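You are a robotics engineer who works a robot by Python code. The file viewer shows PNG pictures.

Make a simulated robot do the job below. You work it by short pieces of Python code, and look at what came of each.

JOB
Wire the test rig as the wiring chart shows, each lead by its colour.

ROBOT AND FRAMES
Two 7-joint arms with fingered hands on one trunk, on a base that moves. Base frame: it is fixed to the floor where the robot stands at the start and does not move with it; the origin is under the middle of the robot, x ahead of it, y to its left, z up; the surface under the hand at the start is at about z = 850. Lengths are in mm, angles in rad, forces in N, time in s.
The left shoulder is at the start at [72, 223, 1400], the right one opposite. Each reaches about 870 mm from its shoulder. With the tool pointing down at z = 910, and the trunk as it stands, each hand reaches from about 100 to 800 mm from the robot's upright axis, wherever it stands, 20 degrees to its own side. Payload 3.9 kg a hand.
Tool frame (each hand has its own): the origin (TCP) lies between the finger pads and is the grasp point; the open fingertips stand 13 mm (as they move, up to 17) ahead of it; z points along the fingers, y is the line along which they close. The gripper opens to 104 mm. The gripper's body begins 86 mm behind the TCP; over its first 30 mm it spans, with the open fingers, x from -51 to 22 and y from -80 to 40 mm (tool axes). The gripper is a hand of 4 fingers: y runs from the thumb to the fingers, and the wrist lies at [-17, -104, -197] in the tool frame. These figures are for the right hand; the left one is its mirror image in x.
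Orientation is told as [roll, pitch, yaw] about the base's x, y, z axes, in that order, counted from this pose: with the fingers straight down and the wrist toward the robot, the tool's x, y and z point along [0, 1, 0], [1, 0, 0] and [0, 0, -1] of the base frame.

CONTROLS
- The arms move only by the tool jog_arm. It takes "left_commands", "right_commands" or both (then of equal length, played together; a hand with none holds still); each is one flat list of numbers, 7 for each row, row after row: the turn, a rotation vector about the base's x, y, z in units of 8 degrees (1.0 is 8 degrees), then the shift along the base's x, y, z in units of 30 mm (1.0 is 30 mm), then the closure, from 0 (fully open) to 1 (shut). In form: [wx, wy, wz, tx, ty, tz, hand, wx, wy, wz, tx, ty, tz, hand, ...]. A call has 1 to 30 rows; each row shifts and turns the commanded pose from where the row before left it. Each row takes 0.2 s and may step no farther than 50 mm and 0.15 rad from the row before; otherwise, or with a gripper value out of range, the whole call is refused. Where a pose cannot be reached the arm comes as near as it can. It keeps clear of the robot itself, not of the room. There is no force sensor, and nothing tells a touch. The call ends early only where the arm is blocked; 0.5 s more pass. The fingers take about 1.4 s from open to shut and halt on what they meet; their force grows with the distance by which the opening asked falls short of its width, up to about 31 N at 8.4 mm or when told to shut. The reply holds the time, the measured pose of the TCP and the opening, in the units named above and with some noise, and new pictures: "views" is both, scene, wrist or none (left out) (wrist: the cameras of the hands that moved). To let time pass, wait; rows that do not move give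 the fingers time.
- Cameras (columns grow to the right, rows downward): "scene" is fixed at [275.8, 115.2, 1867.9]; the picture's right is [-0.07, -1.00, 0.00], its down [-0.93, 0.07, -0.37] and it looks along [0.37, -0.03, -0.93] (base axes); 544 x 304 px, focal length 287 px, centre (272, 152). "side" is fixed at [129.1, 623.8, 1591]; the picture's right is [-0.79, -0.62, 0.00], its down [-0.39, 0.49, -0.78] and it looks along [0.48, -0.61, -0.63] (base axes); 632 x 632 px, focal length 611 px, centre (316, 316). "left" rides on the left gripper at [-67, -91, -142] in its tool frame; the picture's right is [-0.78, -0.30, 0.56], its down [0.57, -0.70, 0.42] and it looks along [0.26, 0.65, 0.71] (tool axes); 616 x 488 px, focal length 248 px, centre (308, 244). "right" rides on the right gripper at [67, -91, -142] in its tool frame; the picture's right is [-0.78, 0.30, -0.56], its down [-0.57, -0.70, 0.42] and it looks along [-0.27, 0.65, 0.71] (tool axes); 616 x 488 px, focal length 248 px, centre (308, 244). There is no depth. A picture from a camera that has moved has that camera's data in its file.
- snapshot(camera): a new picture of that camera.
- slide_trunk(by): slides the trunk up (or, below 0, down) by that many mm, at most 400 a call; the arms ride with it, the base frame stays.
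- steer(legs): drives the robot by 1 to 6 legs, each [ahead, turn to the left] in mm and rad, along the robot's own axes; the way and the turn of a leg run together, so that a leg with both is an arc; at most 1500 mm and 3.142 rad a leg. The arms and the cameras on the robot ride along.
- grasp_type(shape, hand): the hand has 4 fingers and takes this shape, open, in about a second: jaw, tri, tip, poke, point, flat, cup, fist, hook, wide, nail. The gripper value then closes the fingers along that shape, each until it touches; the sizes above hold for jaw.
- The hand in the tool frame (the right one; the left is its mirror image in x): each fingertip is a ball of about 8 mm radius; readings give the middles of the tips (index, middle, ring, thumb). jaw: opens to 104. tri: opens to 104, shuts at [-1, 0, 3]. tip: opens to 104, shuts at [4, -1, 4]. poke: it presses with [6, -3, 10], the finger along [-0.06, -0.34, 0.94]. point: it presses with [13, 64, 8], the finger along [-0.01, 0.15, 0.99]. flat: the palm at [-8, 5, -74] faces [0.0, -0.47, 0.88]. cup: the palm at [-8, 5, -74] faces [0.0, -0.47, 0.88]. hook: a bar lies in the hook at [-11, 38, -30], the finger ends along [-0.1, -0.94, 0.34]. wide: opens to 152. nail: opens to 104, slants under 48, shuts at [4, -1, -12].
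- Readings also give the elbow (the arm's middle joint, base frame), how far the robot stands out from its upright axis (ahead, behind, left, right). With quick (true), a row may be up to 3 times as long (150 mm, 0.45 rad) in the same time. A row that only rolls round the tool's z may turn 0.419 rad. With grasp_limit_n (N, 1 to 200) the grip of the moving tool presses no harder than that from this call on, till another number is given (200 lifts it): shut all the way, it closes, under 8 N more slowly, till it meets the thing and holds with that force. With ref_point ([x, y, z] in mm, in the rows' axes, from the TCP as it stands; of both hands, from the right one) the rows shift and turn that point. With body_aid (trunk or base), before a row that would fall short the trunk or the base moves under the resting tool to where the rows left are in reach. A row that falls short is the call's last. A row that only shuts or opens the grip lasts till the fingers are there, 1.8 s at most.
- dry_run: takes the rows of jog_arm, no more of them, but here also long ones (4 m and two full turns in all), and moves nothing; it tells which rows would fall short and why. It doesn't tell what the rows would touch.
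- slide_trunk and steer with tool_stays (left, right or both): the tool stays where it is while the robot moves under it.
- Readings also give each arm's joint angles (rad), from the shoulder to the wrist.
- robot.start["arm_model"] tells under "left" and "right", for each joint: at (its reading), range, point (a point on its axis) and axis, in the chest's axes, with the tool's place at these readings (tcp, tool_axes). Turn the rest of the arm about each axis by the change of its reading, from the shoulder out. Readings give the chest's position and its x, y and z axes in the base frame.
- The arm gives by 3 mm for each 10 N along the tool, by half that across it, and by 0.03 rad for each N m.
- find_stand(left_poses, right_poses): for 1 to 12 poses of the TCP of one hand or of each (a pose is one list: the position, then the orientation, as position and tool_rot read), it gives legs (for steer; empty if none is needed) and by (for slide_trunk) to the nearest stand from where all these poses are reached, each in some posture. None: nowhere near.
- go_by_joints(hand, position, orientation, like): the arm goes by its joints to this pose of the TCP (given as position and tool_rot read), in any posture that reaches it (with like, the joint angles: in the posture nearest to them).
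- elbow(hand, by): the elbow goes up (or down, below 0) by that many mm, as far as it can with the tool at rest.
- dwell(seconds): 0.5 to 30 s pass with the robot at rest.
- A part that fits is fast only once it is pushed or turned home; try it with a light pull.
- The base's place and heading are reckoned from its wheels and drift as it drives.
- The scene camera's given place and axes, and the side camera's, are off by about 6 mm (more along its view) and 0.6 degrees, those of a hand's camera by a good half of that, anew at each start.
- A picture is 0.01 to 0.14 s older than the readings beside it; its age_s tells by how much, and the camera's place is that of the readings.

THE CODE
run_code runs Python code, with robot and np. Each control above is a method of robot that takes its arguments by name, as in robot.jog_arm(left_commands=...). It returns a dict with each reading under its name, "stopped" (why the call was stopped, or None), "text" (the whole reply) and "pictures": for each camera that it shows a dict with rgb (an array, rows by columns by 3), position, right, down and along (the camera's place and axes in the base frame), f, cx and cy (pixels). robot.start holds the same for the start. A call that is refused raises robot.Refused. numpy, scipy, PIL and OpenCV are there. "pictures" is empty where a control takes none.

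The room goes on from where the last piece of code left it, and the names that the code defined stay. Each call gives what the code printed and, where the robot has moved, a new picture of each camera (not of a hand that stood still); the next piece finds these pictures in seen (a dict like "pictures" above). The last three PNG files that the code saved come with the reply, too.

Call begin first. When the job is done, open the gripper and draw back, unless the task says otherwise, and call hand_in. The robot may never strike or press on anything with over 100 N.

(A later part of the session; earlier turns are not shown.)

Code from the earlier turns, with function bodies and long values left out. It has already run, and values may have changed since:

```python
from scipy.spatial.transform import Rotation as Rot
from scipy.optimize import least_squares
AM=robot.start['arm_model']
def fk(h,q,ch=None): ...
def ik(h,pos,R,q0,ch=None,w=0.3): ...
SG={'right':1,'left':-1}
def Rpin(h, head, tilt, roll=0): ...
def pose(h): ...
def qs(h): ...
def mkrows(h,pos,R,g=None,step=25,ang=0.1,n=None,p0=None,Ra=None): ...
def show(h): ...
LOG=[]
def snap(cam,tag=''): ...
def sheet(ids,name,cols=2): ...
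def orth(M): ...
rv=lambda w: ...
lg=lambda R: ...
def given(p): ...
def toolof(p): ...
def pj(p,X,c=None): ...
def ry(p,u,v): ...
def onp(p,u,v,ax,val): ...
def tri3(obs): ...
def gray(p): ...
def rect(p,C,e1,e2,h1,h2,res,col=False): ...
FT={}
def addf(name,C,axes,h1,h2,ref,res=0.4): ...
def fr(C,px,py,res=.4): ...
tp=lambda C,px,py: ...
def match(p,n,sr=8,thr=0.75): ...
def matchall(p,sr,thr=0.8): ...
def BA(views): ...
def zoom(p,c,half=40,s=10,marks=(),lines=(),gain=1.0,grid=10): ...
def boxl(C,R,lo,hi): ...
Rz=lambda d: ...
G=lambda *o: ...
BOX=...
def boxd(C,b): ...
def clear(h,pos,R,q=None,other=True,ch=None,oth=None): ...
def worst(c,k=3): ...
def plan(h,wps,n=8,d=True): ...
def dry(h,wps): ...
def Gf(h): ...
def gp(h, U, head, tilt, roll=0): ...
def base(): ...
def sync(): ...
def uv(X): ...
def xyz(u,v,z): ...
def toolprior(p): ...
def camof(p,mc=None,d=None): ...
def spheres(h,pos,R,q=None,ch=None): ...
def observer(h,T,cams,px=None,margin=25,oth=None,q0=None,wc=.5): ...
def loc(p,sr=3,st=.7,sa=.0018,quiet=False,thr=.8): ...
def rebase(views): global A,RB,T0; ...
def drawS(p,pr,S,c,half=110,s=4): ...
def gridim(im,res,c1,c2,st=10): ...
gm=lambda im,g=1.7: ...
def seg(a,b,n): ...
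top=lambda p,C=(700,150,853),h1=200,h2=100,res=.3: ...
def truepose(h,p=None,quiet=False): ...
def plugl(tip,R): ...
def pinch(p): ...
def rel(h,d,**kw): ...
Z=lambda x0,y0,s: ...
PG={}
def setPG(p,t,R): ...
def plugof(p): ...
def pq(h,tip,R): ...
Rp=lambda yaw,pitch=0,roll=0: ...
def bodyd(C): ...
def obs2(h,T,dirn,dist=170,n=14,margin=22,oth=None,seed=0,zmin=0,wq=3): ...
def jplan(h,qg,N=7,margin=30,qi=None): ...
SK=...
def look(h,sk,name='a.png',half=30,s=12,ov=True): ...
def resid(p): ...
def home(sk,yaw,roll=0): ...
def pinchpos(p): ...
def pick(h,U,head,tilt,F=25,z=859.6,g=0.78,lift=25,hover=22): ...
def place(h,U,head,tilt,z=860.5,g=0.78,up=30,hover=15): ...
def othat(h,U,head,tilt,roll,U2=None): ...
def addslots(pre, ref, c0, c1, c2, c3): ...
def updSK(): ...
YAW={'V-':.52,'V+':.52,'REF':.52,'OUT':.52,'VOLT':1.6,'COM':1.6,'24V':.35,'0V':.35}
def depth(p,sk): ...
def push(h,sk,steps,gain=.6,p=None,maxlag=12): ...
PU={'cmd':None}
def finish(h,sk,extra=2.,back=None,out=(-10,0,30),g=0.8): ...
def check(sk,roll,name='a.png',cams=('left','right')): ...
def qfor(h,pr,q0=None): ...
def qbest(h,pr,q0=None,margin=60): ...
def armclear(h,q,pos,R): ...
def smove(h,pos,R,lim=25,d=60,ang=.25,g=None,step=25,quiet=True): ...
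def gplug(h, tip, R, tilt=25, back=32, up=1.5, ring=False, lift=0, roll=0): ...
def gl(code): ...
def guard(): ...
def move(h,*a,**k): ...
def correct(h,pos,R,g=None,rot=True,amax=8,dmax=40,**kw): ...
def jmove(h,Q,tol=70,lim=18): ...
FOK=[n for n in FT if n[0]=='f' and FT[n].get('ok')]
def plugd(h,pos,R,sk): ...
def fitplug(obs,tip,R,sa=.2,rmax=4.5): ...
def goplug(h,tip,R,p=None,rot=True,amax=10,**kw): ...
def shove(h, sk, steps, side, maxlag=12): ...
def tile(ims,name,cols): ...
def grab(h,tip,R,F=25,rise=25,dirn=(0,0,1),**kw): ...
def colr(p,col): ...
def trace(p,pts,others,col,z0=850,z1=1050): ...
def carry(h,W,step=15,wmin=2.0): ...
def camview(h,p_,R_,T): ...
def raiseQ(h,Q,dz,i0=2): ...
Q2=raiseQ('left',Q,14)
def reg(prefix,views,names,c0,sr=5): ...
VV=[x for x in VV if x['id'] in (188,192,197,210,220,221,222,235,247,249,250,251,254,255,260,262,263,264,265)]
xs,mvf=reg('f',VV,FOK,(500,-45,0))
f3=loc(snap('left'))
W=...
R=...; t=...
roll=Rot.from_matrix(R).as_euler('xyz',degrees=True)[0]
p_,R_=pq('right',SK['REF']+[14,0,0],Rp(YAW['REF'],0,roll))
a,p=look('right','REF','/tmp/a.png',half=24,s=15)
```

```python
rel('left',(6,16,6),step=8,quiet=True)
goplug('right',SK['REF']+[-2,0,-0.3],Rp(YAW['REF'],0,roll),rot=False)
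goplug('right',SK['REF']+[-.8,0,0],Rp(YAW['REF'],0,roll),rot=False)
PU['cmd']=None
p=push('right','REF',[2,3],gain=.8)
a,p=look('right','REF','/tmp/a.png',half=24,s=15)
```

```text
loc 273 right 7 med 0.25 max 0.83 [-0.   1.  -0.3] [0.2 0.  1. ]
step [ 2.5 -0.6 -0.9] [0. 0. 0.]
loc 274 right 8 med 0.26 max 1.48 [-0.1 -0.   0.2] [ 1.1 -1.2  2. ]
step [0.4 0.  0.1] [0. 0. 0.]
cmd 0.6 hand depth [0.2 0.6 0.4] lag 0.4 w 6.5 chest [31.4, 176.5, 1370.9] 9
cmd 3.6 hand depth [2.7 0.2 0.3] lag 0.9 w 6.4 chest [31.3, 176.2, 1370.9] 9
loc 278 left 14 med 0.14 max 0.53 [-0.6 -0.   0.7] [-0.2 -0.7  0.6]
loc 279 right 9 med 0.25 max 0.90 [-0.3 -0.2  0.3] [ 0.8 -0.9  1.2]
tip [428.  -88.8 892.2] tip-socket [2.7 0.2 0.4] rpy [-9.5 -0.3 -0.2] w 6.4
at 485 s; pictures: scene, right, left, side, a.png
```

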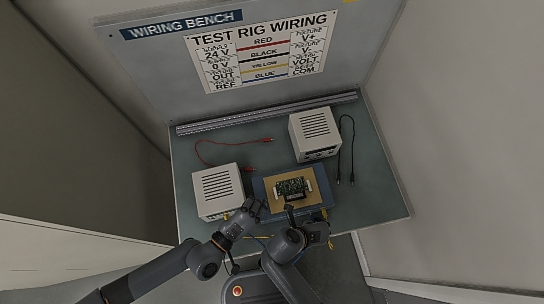

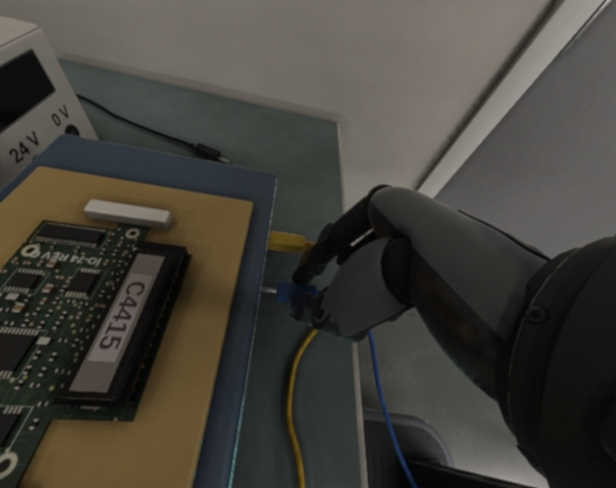

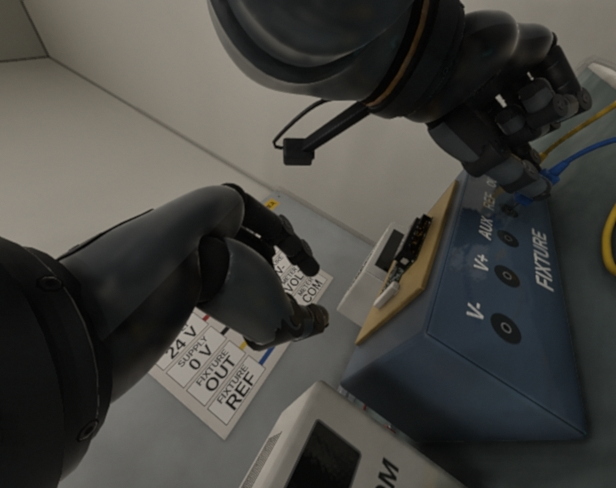

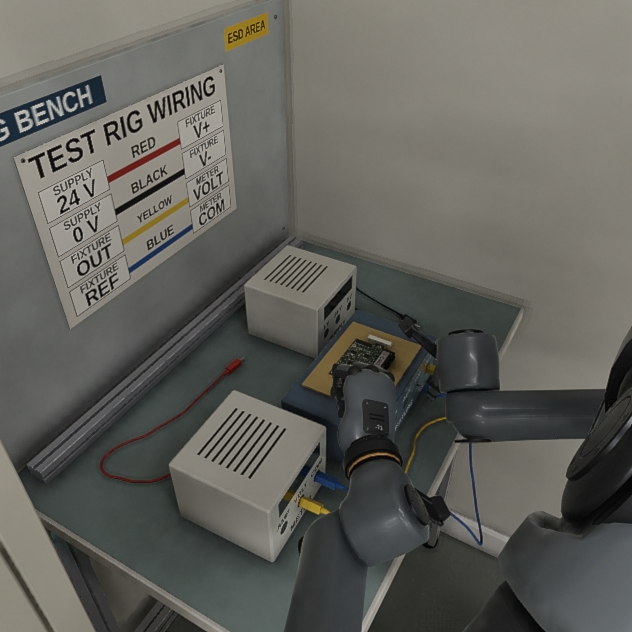

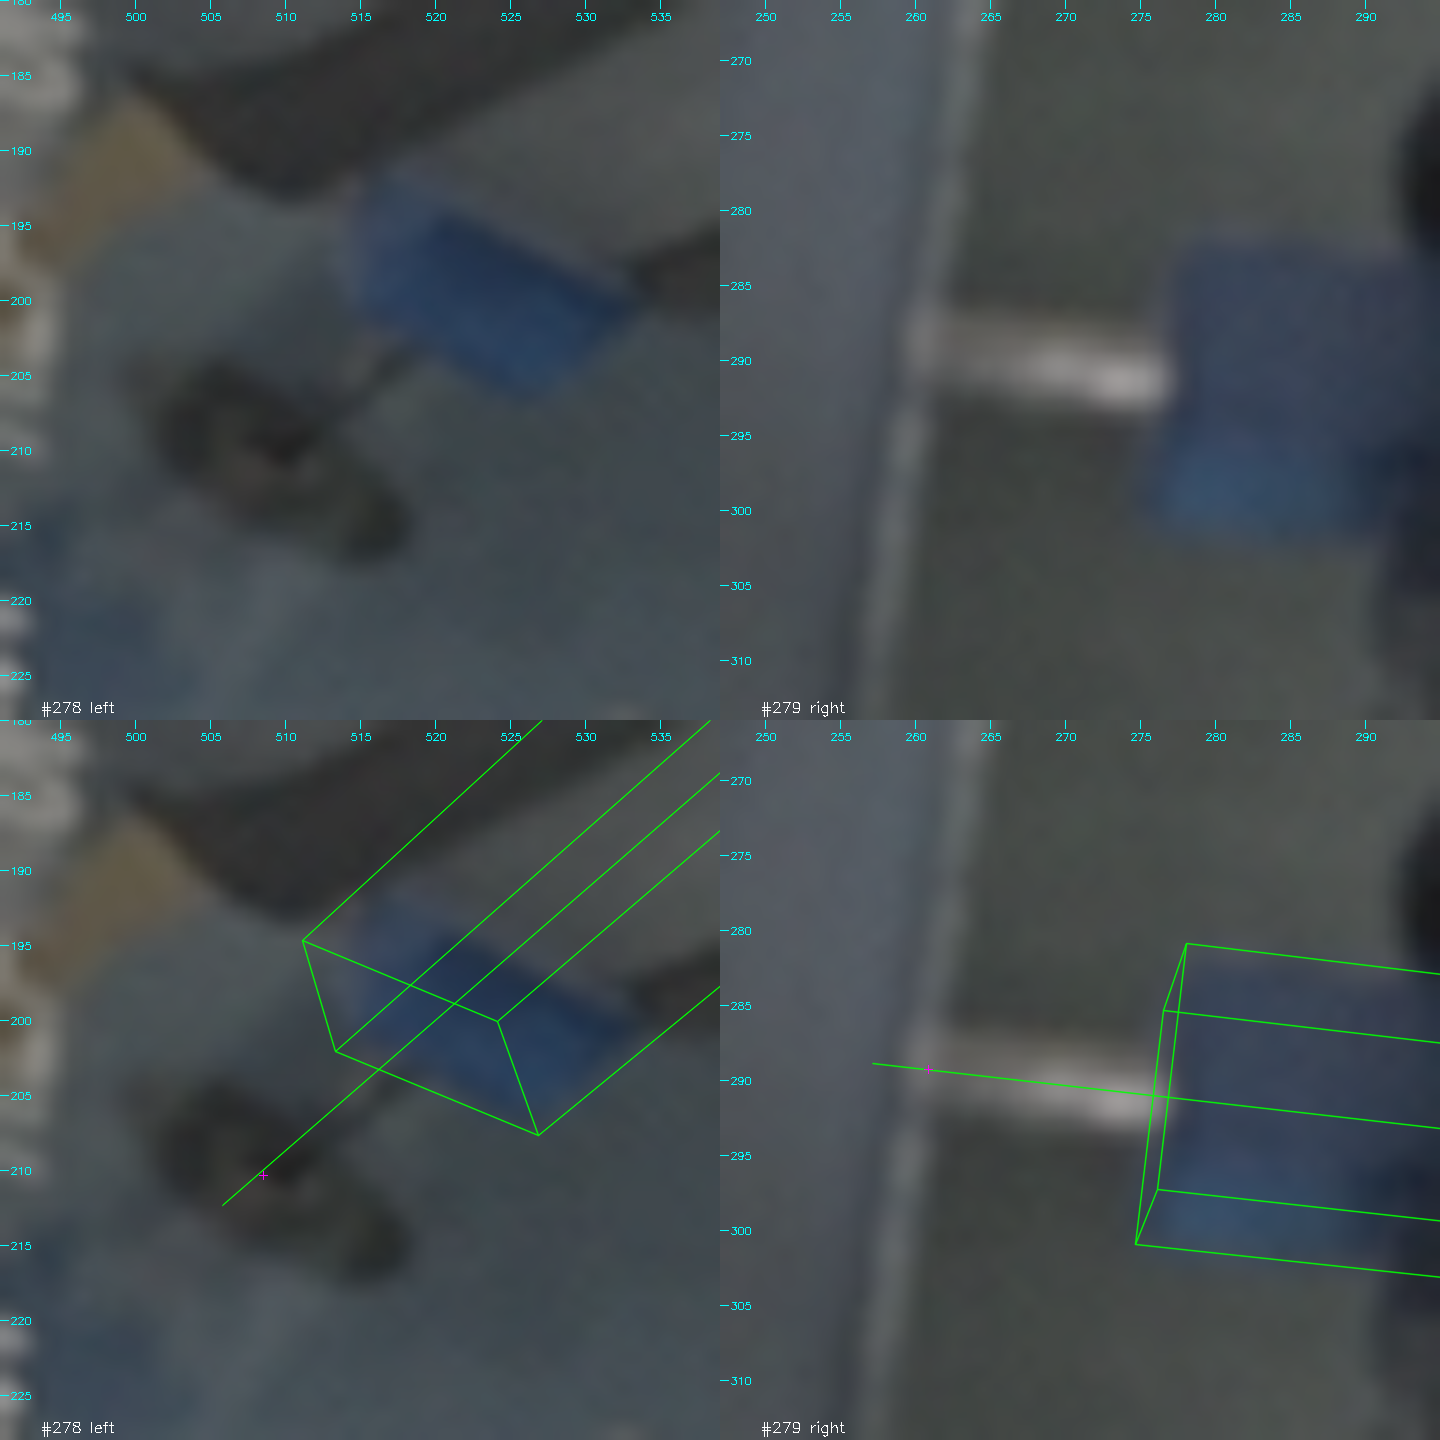

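```python
p=push('right','REF',[2.5],gain=.5)
move('right',g=1.0,grasp_limit_n=200,n=2,quiet=True)
p=shove('right','REF',[3,3,2.5,2.5],[(0,0),(.7,0),(1,0),(1,0)])
a,p=look('right','REF','/tmp/a.png',half=30,s=12)
```

```text
cmd 6.1 hand depth [ 4.6 -0.2 -0.3] lag 1.5 w 6.3 chest [30.5, 176.5, 1372.4] 10
cmd 9.1 hand depth [ 6.3 -2.2 -0.1] lag 2.7 thumb [-2.8, -8.8, 1.2] index [7.7, 10.2, 4.1] 10
cmd 12.1 hand depth [ 7.4 -2.4  0.1] lag 4.7 thumb [-2.8, -8.8, 1.2] index [7.7, 10.2, 4.1] 10
cmd 14.6 hand depth [ 8.9 -1.5 -0.1] lag 5.7 thumb [-2.0, -8.4, 0.4] index [7.7, 10.2, 4.1] 11
cmd 17.1 hand depth [ 9.7 -0.7 -0.4] lag 7.4 thumb [-2.0, -8.4, 0.4] index [7.7, 10.2, 4.1] 11
loc 286 left 13 med 0.12 max 0.49 [-0.2  0.3 -0.3] [-0.3 -1.1 -0.6]
loc 287 right 11 med 0.17 max 0.91 [-0.1  0.  -0.1] [ 1.3 -0.3  0.5]
tip [435.  -89.7 891.4] tip-socket [ 9.7 -0.7 -0.4] rpy [-9.8  0.1 -1. ] w 5.2
at 489 s; pictures: scene, right, side, a.png
```

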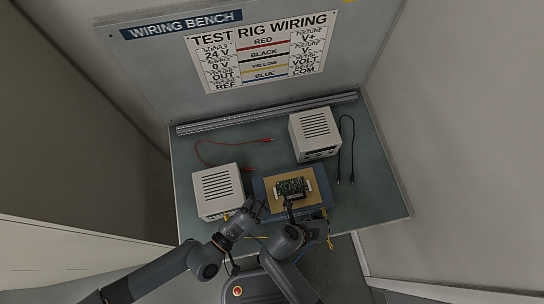

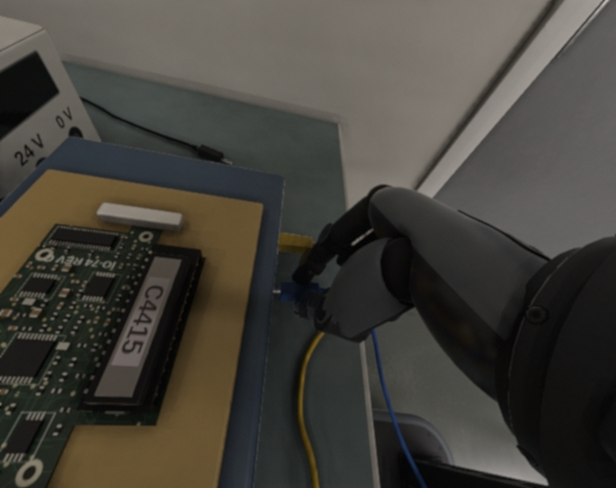

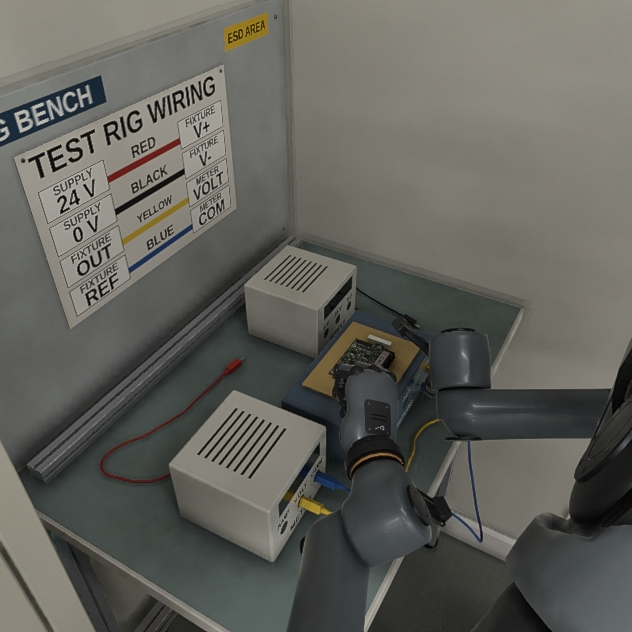

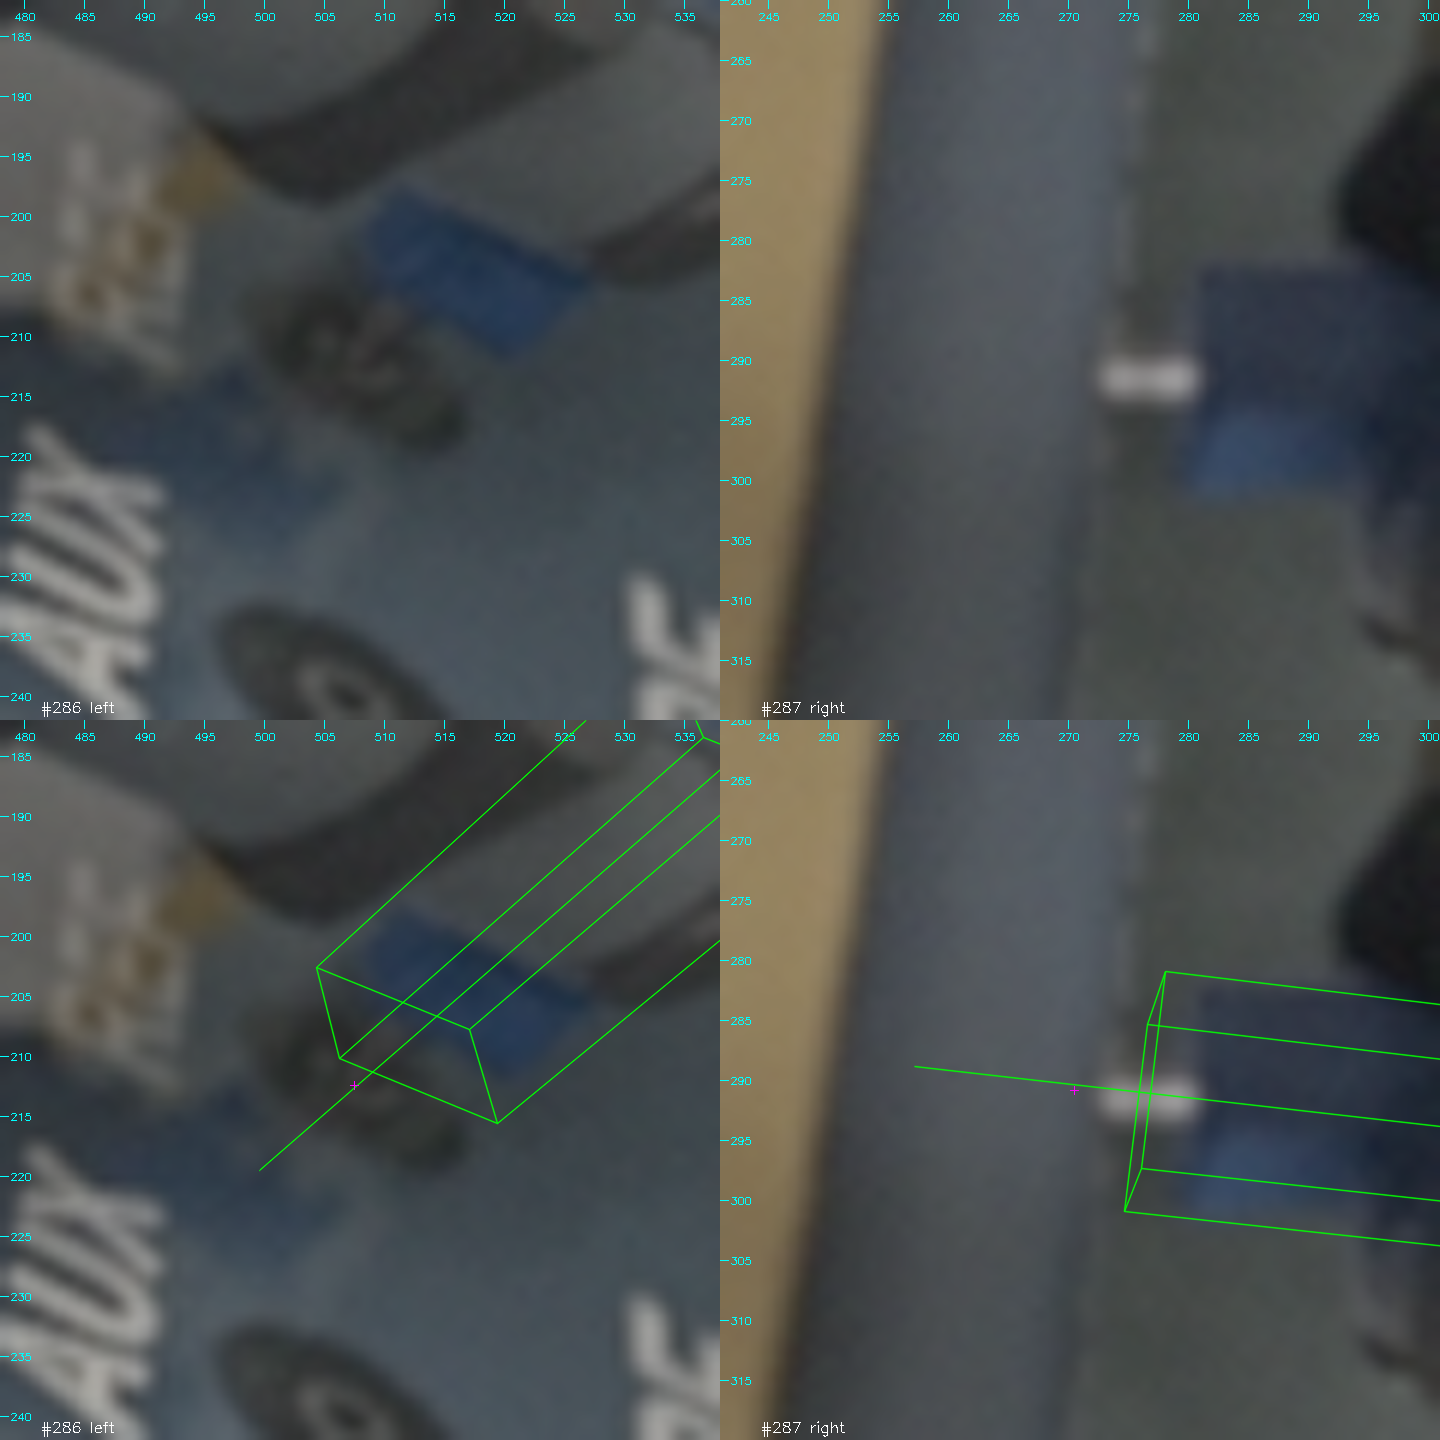

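```python
p=shove('right','REF',[0,0.5,1.5,1.5],[(2,0.3),(2,0.2),(1,0),(.5,0)])
a,p=look('right','REF','/tmp/a.png',half=30,s=12)
```

```text
cmd 17.1 hand depth [11.3  1.6 -0.5] lag 5.8 thumb [-0.6, -8.5, 2.0] index [7.7, 10.2, 4.1] 12
cmd 17.6 hand depth [11.7  2.7 -0.4] lag 5.9 thumb [-0.6, -8.5, 2.0] index [8.3, 11.0, 3.7] 12
cmd 19.1 hand depth [12.5  3.3 -0.2] lag 6.6 thumb [1.1, -9.2, 1.4] index [8.3, 11.0, 3.7] 12
cmd 20.6 hand depth [14.3  3.5 -0.3] lag 6.3 thumb [1.1, -9.2, 1.4] index [8.3, 11.0, 3.7] 11
loc 292 left 13 med 0.12 max 0.51 [0.2 0.  0.6] [ 0.2 -0.6  0.2]
loc 293 right 11 med 0.26 max 0.88 [ 0.5  0.2 -0.8] [ 0.4 -1.5  1.1]
tip [439.6 -85.5 891.6] tip-socket [14.3  3.4 -0.3] rpy [-10.   0.  -1.] w 5.5
at 491 s; pictures: scene, right, side, a.png
```

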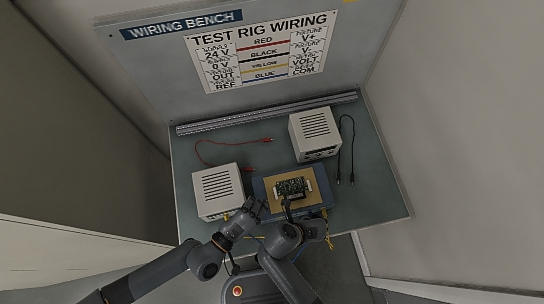

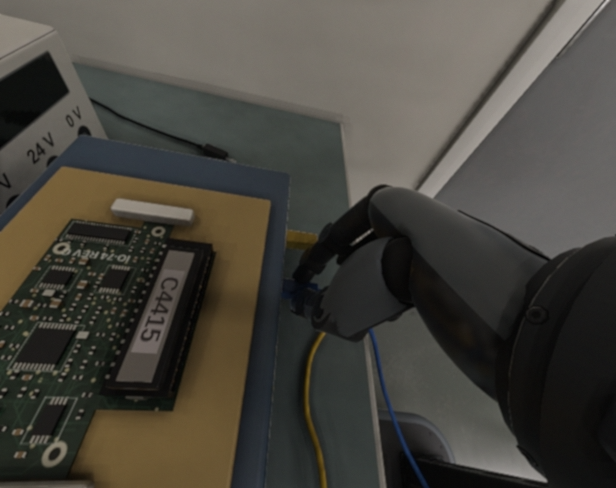

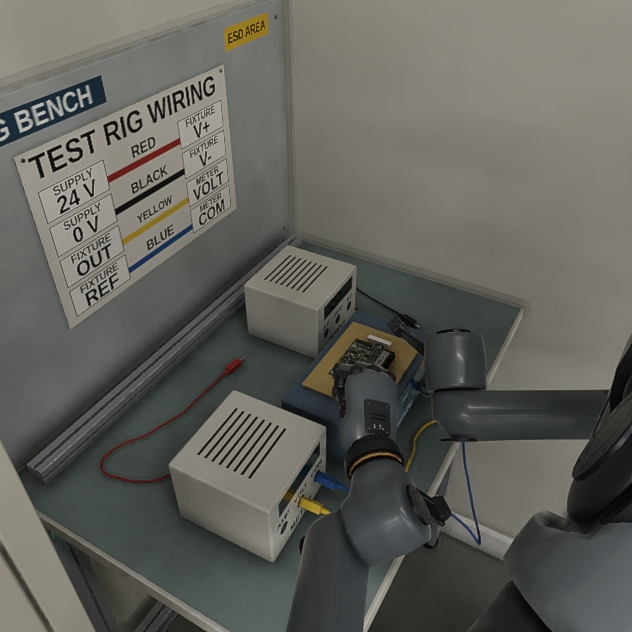

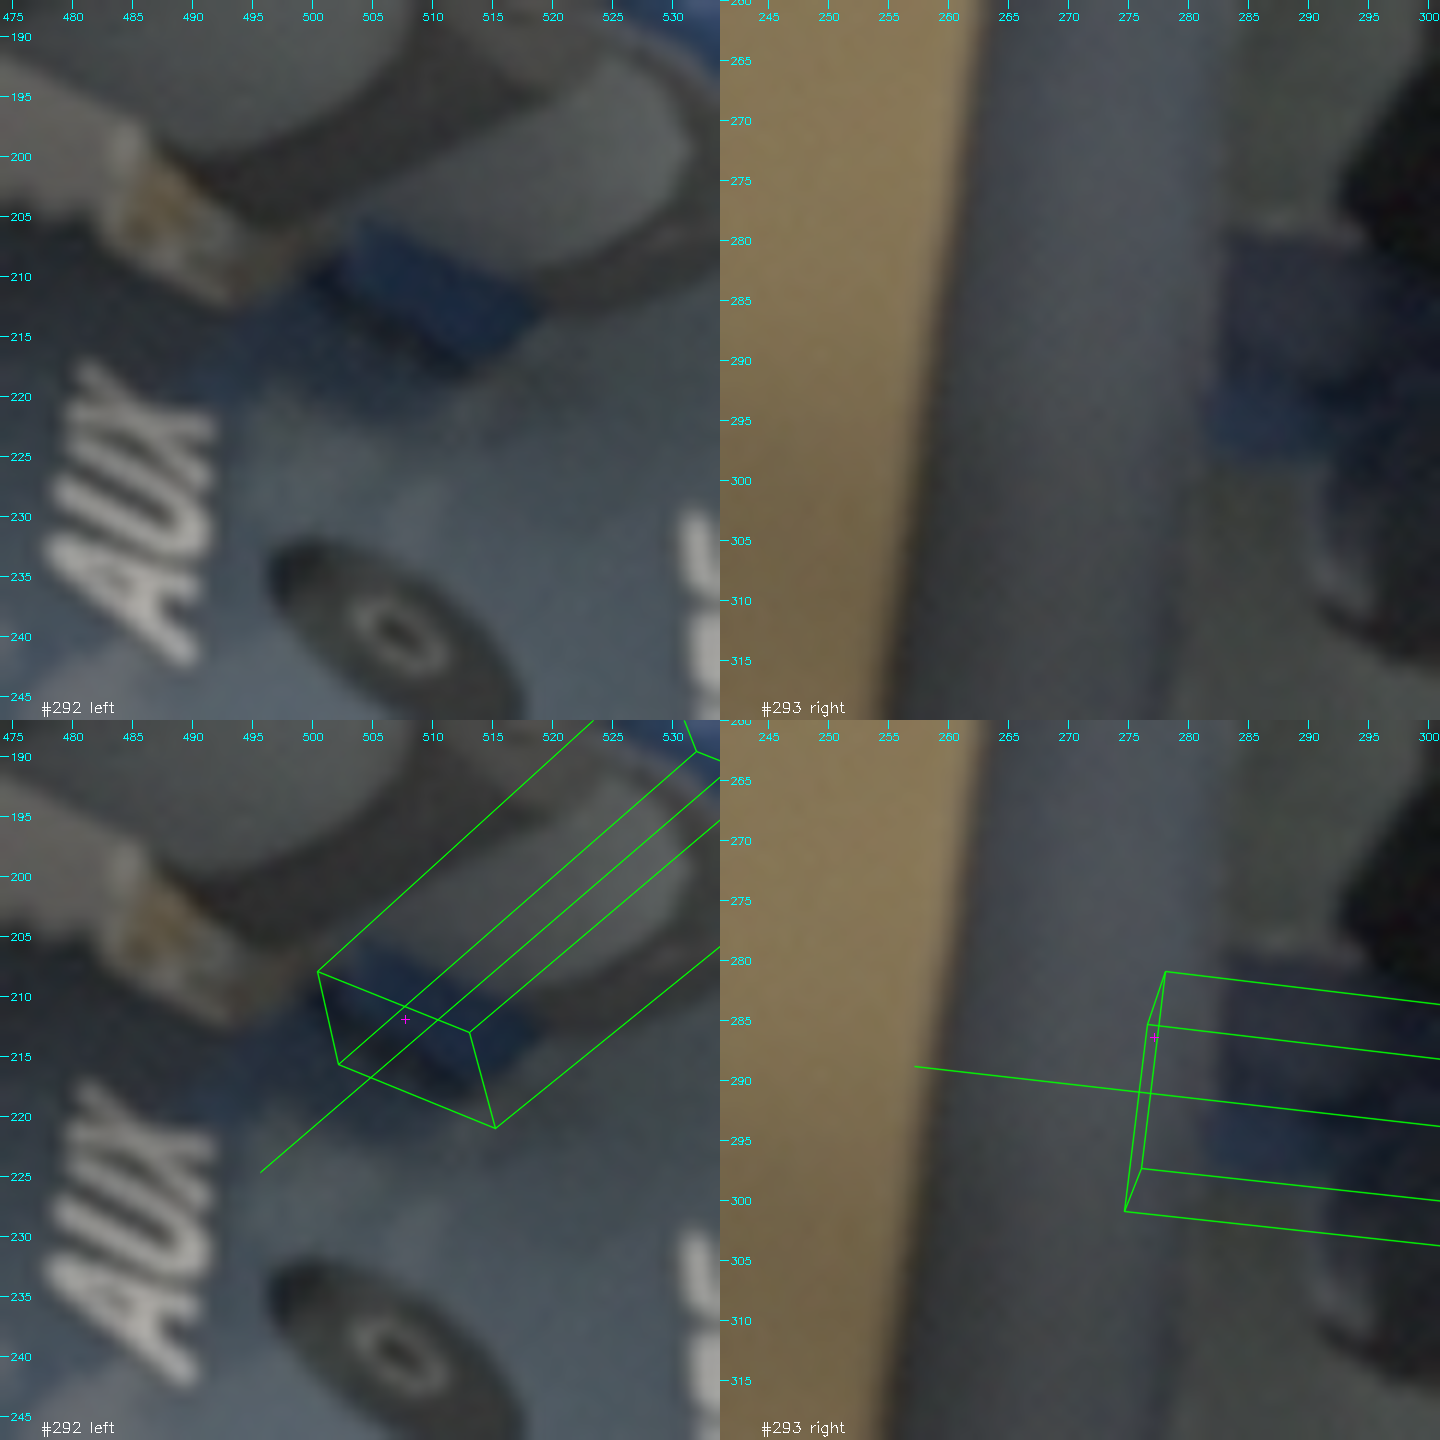

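```python
p=shove('right','REF',[2],[(-.5,0)])
finish('right','REF',extra=2,out=(-8,3,32),g=0.83)
V=check('REF',-10,'/tmp/a.png')
```

```text
cmd 22.6 hand depth [15.1  3.5  0.1] lag 7.5 thumb [1.1, -9.2, 1.4] index [8.3, 11.0, 3.7] 11
pressed [16.9  2.5  0.5] lag 7.7
unloaded [16.9  2.8  0.6]
pulled 2.5 [15.9  3.2  0.3]
loc 298 left 13 med 0.15 max 0.58 [-0.5  0.7  0.6] [ 0.8 -0.1  0.8]
loc 299 right 14 med 0.25 max 0.75 [ 0.2 -0.5 -0.8] [ 0.2 -0.5  0.6]
at 499 s; pictures: scene, right, side, a.png
```

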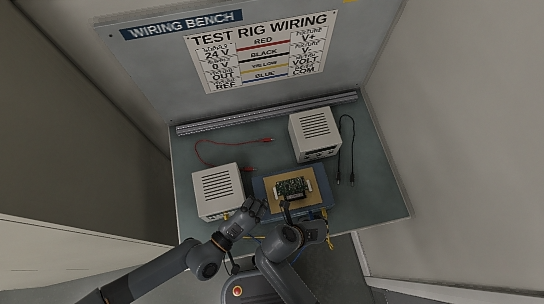

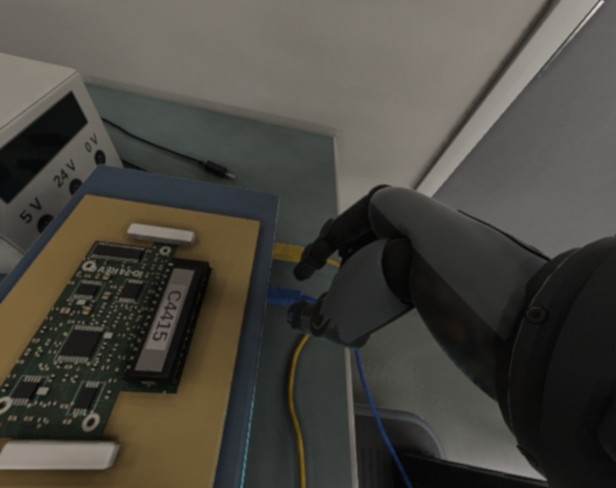

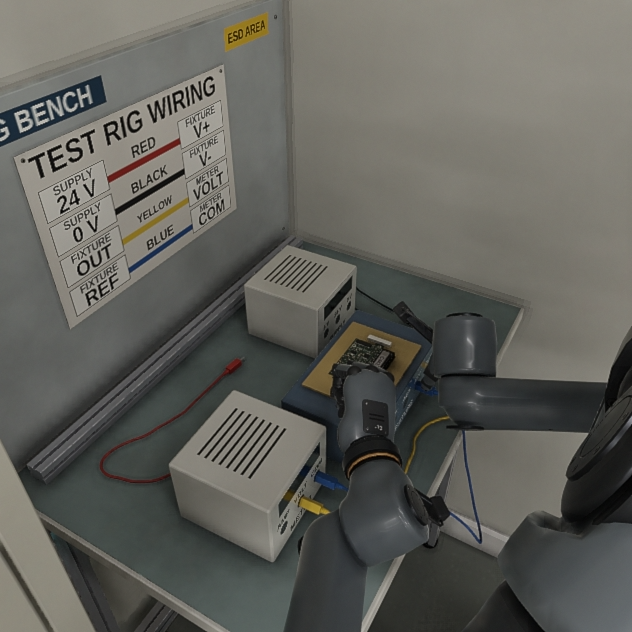

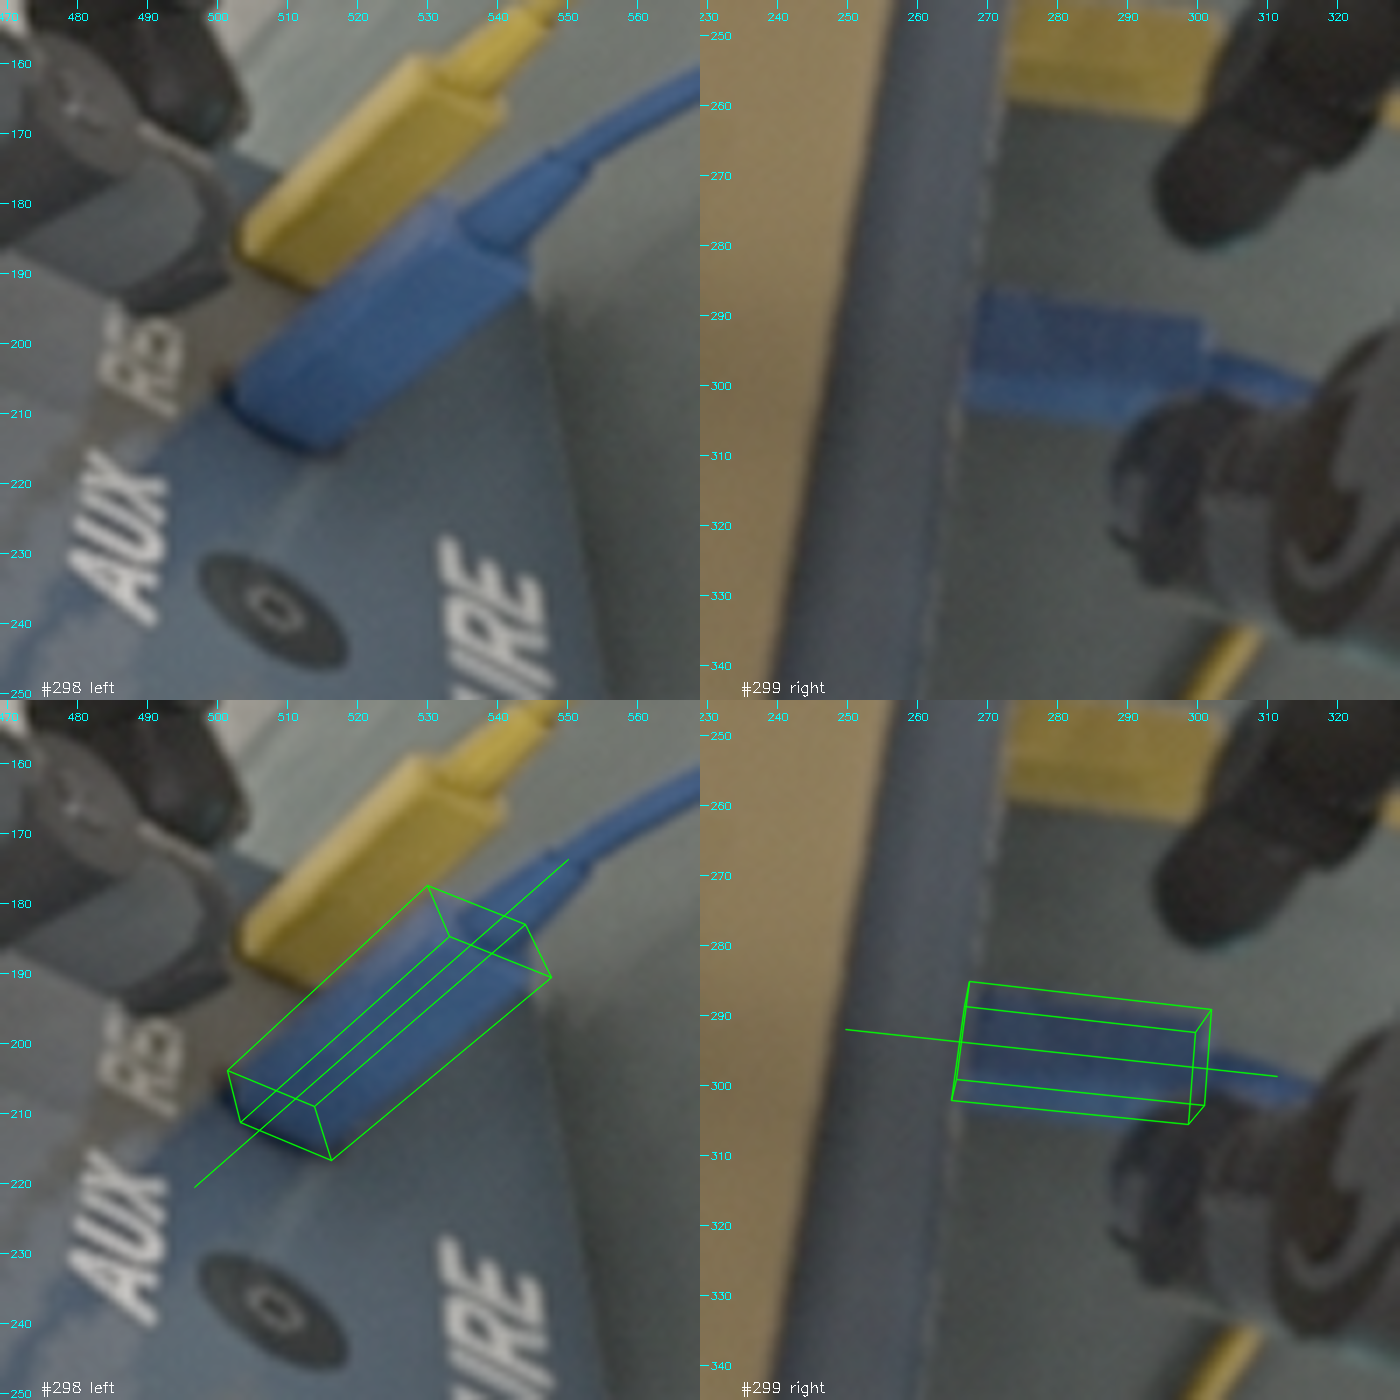

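```python
smove('right',*gp('right',(400,-120,975),5,25,8))
for sk in ('V-',):
  for roll in (-5,0,5):
    p_,R_=gplug('right',SK[sk]+[0,0,0],Rp(0,0,0),roll=roll,up=3.6);q,e=ik('right',p_,R_,qs('right'));print('right',sk,roll,q.round(2).tolist(),round(e,1),plugd('right',*gplug('right',SK[sk]+[14,0,0],Rp(0,0,0),roll=roll,up=3.6),'V+'))
    dry('right',[gp('right',(385,0,950),0,25,5),(p_,R_)])
for sk in ('V+','V-'):
  for roll in (-30,-45,-60):
    p_,R_=gplug('left',SK[sk]+[14,0,0],Rp(0,0,0),roll=roll,up=0);q,e=ik('left',p_,R_,np.array([0,.3,-.8,1.9,-.1,-1.7,2.7]));c=clear('left',p_,R_,q);c.pop('arm')
    print('left',sk,roll,q.round(2).tolist(),round(e,1),worst(c),plugd('left',p_,R_,'COM'))
```

```text
right V- -5 [-0.31, -0.08, -0.87, 1.61, -0.93, -1.86, 2.74] 0.0 (8.3, 3)
right hand would fall short: row 3 (row 3: the arm would meet the other arm; short by 24.0 mm and 0.07 rad; the last pose is in reach with the trunk moved by -250.0 mm; with body_aid the robot looks for a place from which the rows are in reach)
right V- 0 [-0.35, -0.06, -0.86, 1.69, -0.89, -1.81, 2.72] 0.0 (6.5, 3)
right hand would fall short: row 3 (row 3: the arm would meet the other arm; short by 15.0 mm and 0.035 rad; the last pose is in reach with the trunk moved by -50.0 mm; with body_aid the robot looks for a place from which the rows are in reach)
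right V- 5 [-0.39, -0.05, -0.84, 1.76, -0.84, -1.76, 2.7] 0.0 (5.0, 3)
every row is in reach
left V+ -30 [-0.29, -0.38, -0.95, 1.46, -0.62, -1.56, 2.98] 27.0 [(9.1, 'fix', 1), (21.1, 'pcb', 1), (26.4, 'table', 3)] (89.8, 7)
left V+ -45 [-0.44, -0.38, -0.92, 1.55, -0.6, -1.34, 2.98] 4.9 [(9.4, 'fix', 1), (19.8, 'table', 3), (21.4, 'pcb', 1)] (82.9, 9)
left V+ -60 [-0.45, -0.23, -0.92, 1.69, -0.36, -1.15, 2.98] 0.0 [(9.8, 'fix', 1), (14.1, 'table', 3), (21.8, 'pcb', 1)] (76.1, 10)
left V- -30 [-0.37, -0.38, -0.92, 1.51, -0.71, -1.56, 2.98] 6.0 [(8.9, 'fix', 1), (20.9, 'pcb', 1), (26.3, 'table', 3)] (52.4, 6)
left V- -45 [-0.43, -0.26, -0.92, 1.69, -0.53, -1.39, 2.98] 0.0 [(9.2, 'fix', 1), (19.8, 'table', 3), (21.2, 'pcb', 1)] (50.7, 7)
left V- -60 [-0.44, -0.08, -0.9, 1.83, -0.26, -1.18, 2.98] 0.0 [(9.6, 'fix', 1), (14.1, 'table', 3), (21.6, 'pcb', 1)] (50.1, 8)
at 500 s; pictures: scene, right, side
```

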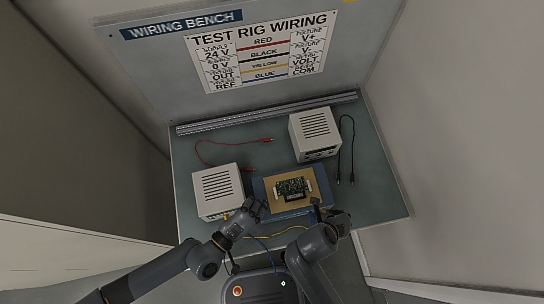

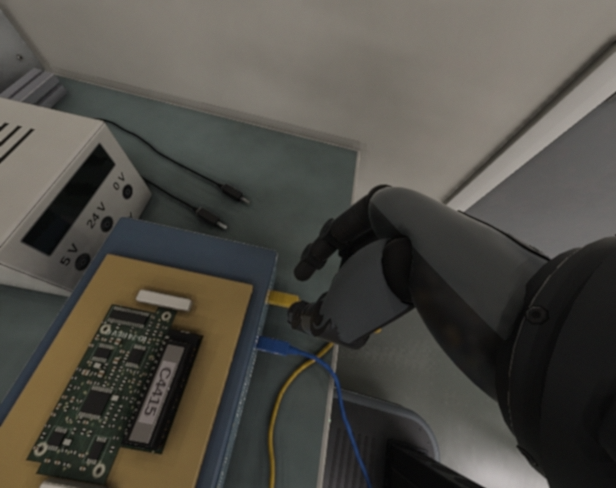

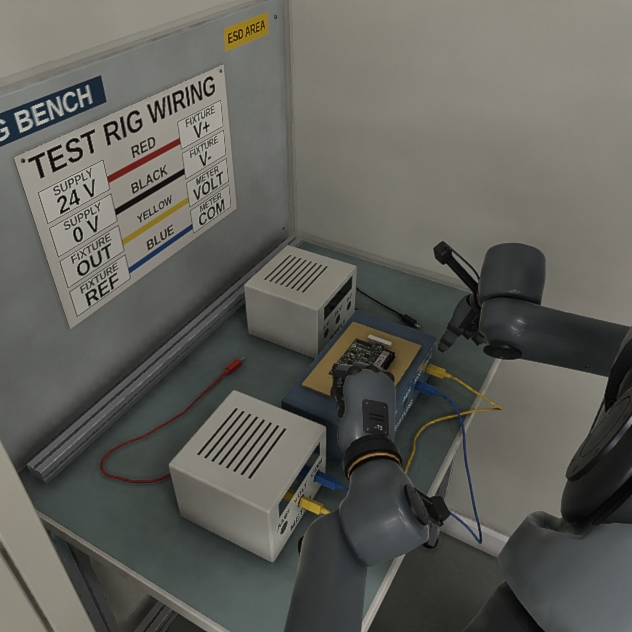

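```python
qpark=np.array([-0.068,1.023,-0.922,1.773,-1.196,-0.417,1.936])
p_,R_,_=fk('left',qpark);othL=spheres('left',p_,R_,qpark)
for U,hd,ti in (((545,165,975),-12,8),((560,160,975),-12,15),((560,160,975),-5,15),((545,165,975),166,25)):
    p_,R_=gp('right',U,hd,ti);q,e=ik('right',p_,R_,np.array([.3,.2,-.9,1.7,0,-1.8,2.7]) if hd<90 else np.array([.5,.6,-1.2,1.7,.3,-.6,.3]))
    print(U,hd,ti,q.round(2).tolist(),round(e,1),worst(clear('right',p_,R_,q,oth=othL)))
Qb=Q2[::-1].copy();Qb[0]=qs('left')
for q in Qb[1:]:
    p_,R_,_=fk('left',q);print(uv(p_).round(),worst(clear('left',p_,R_,q),2))
```

```text
(545, 165, 975) -12 8 [0.38, -0.38, -0.62, 1.14, -0.5, -1.99, 2.68] 48.3 [(2.0, 'met', 0), (67.9, 'fix', 3), (92.7, 'pcb', 4)]
(560, 160, 975) -12 15 [0.42, -0.38, -0.63, 1.1, -0.51, -1.99, 2.75] 30.7 [(2.0, 'met', 0), (63.9, 'fix', 3), (88.2, 'pcb', 4)]
(560, 160, 975) -5 15 [0.39, -0.38, -0.65, 1.13, -0.57, -1.99, 2.63] 19.7 [(2.0, 'met', 0), (63.2, 'fix', 3), (86.9, 'pcb', 4)]
(545, 165, 975) 166 25 [0.76, 0.58, -0.99, 1.61, 1.43, -1.05, -0.11] 0.0 [(2.0, 'met', 0), (72.2, 'fix', 11), (95.5, 'pcb', 14)]
[ 511.   98. 1026.] [(40.4, 'met', 11), (74.2, 'fix', 1)]
[ 548.  145. 1033.] [(47.0, 'met', 1), (103.4, 'fix', 1)]
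[ 578.  194. 1033.] [(46.8, 'met', 1), (83.9, 'cab', 43)]
[ 599.  243. 1026.] [(40.4, 'met', 1), (62.8, 'cab', 43)]
[ 606.  286. 1009.] [(34.7, 'met', 1), (53.0, 'cab', 43)]
[595. 316. 980.] [(32.2, 'met', 0), (44.5, 'cab', 37)]
[563. 324. 927.] [(25.1, 'met', 6), (54.4, 'cab', 37)]
[518. 318. 888.] [(21.3, 'met', 6), (21.4, 'table', 1)]
at 500 s; pictures: none, as the robot has not moved
```

```python
def feas(h,p_,R_,q0,oth=None,lo=.06):
    q,e=ik(h,p_,R_,np.array(q0));rg=np.array(AM[h]['range']);m=np.minimum(q-rg[:,0],rg[:,1]-q)
    c=clear(h,p_,R_,q,oth=oth);c={k:v[2:] for k,v in c.items()}
    return 'e%.0f lim%.2f(q%d) %s'%(e,m.min(),m.argmin()+1,worst(c,1))
for U in ((550,150,975),(550,190,975)):
  for hd in (5,15,25,35):
    print(U,'lay head',hd,feas('right',*gp('right',U,hd,15),[.3,.1,-.9,1.7,0,-1.8,2.5],othL),'| pick',feas('right',*gp('right',U,hd+180,25),[.76,.58,-1,1.6,1.4,-1,-.3],othL))
for ti in (8,15,20): print('R1 pick',ti,feas('right',*gp('right',(733,-8,859.6),76,ti),[.8,.3,-1.1,1.1,.3,-1.1,1.8],othL))
```

```text
(550, 150, 975) lay head 5 e2 lim0.02(q2) [(5.7, 'met', 0)] | pick e0 lim0.74(q6) [(5.2, 'met', 0)]
(550, 150, 975) lay head 15 e0 lim0.02(q6) [(5.7, 'met', 0)] | pick e0 lim0.64(q6) [(5.2, 'met', 0)]
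(550, 150, 975) lay head 25 e0 lim0.02(q6) [(5.7, 'met', 0)] | pick e0 lim0.53(q6) [(5.2, 'met', 0)]
(550, 150, 975) lay head 35 e0 lim0.05(q6) [(5.7, 'met', 0)] | pick e0 lim0.45(q6) [(5.2, 'met', 0)]
(550, 190, 975) lay head 5 e11 lim0.02(q6) [(5.7, 'met', 0)] | pick e0 lim0.76(q6) [(5.2, 'met', 0)]
(550, 190, 975) lay head 15 e0 lim0.02(q6) [(5.7, 'met', 0)] | pick e0 lim0.65(q6) [(5.2, 'met', 0)]
(550, 190, 975) lay head 25 e0 lim0.02(q6) [(5.7, 'met', 0)] | pick e0 lim0.54(q6) [(5.2, 'met', 0)]
(550, 190, 975) lay head 35 e0 lim0.05(q6) [(5.7, 'met', 0)] | pick e0 lim0.44(q6) [(5.2, 'met', 0)]
R1 pick 8 e0 lim0.82(q2) [(5.5, 'table', 0)]
R1 pick 15 e0 lim0.86(q2) [(5.3, 'table', 0)]
R1 pick 20 e0 lim0.88(q2) [(5.1, 'table', 0)]
at 500 s; pictures: none, as the robot has not moved
```

```python
jmove('left',Qb[:-1])
W=[gp('right',(470,-100,1030),30,25,10),gp('right',(640,-30,1040),65,18,5),gp('right',(733,-8,990),76,15),gp('right',(733,-8,905),76,15)]
plan('right',W,d=False)
for w_ in W[:3]: smove('right',*w_,g=0.78)
z1=loc(snap('right'));smove('right',*W[3],step=15,quiet=False);z2=loc(snap('right'))
tile([top(x,(731,-11,862),40,40,.12) for x in (z1,z2)],'/tmp/a.png',2)
```

```text
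left uvz [561.9 324.5 930.3] err [-0.7  0.4  3.5] rot err [-0.1 -0.3 -0.1] w 22.0 elb [ 178.3  622.4 1202.2] q [-0.026, 1.033, -0.866, 1.77, -1.316, -0.449, 1.983] stop None
[(26.1, 'met', 6), (54.6, 'cab', 36), (62.0, 'table', 1)]
right q [-0.26, 0.36, -0.4, 2.35, -0.21, -1.69, 1.8] e 0.0 elb [  52.  -145.1 1100.9] min clear [(27.1, 'pcb', 0), (39.2, 'fix', 0), (121.8, 'table', 0)]
right q [0.32, 0.41, -0.48, 1.86, 0.11, -1.53, 1.37] e 0.0 elb [ 227.7 -162.8 1124.6] min clear [(64.9, 'pcb', 0), (72.7, 'sup', 3), (85.9, 'fix', 0)]
right q [0.55, 0.36, -0.59, 1.4, 0.15, -1.18, 1.24] e 0.0 elb [ 288.3 -140.6 1150.6] min clear [(54.8, 'sup', 29), (98.8, 'pcb', 1), (100.0, 'back', 6)]
right q [0.53, 0.3, -0.66, 1.16, 0.08, -0.95, 1.3] e 0.0 elb [ 284.5 -123.1 1142.1] min clear [(13.2, 'sup', 31), (47.0, 'table', 0), (84.0, 'pcb', 36)]
loc 300 right 6 med 0.09 max 0.83 [ 0.1  0.6 -0.3] [-0.4  0.8  0.8]
right uvz [730.5 -13.6 905.4] err [-0.9 -1.2 -1.9] rot err [ 0.2 -0.   0.4] w 22.0 elb [ 284.7 -124.6 1142.1] q [0.525, 0.304, -0.658, 1.166, 0.089, -0.944, 1.292] stop None
[(11.3, 'sup', 31), (45.1, 'table', 0), (81.8, 'pcb', 36)]
no features 301
at 518 s; pictures: scene, right, left, side, a.png
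```

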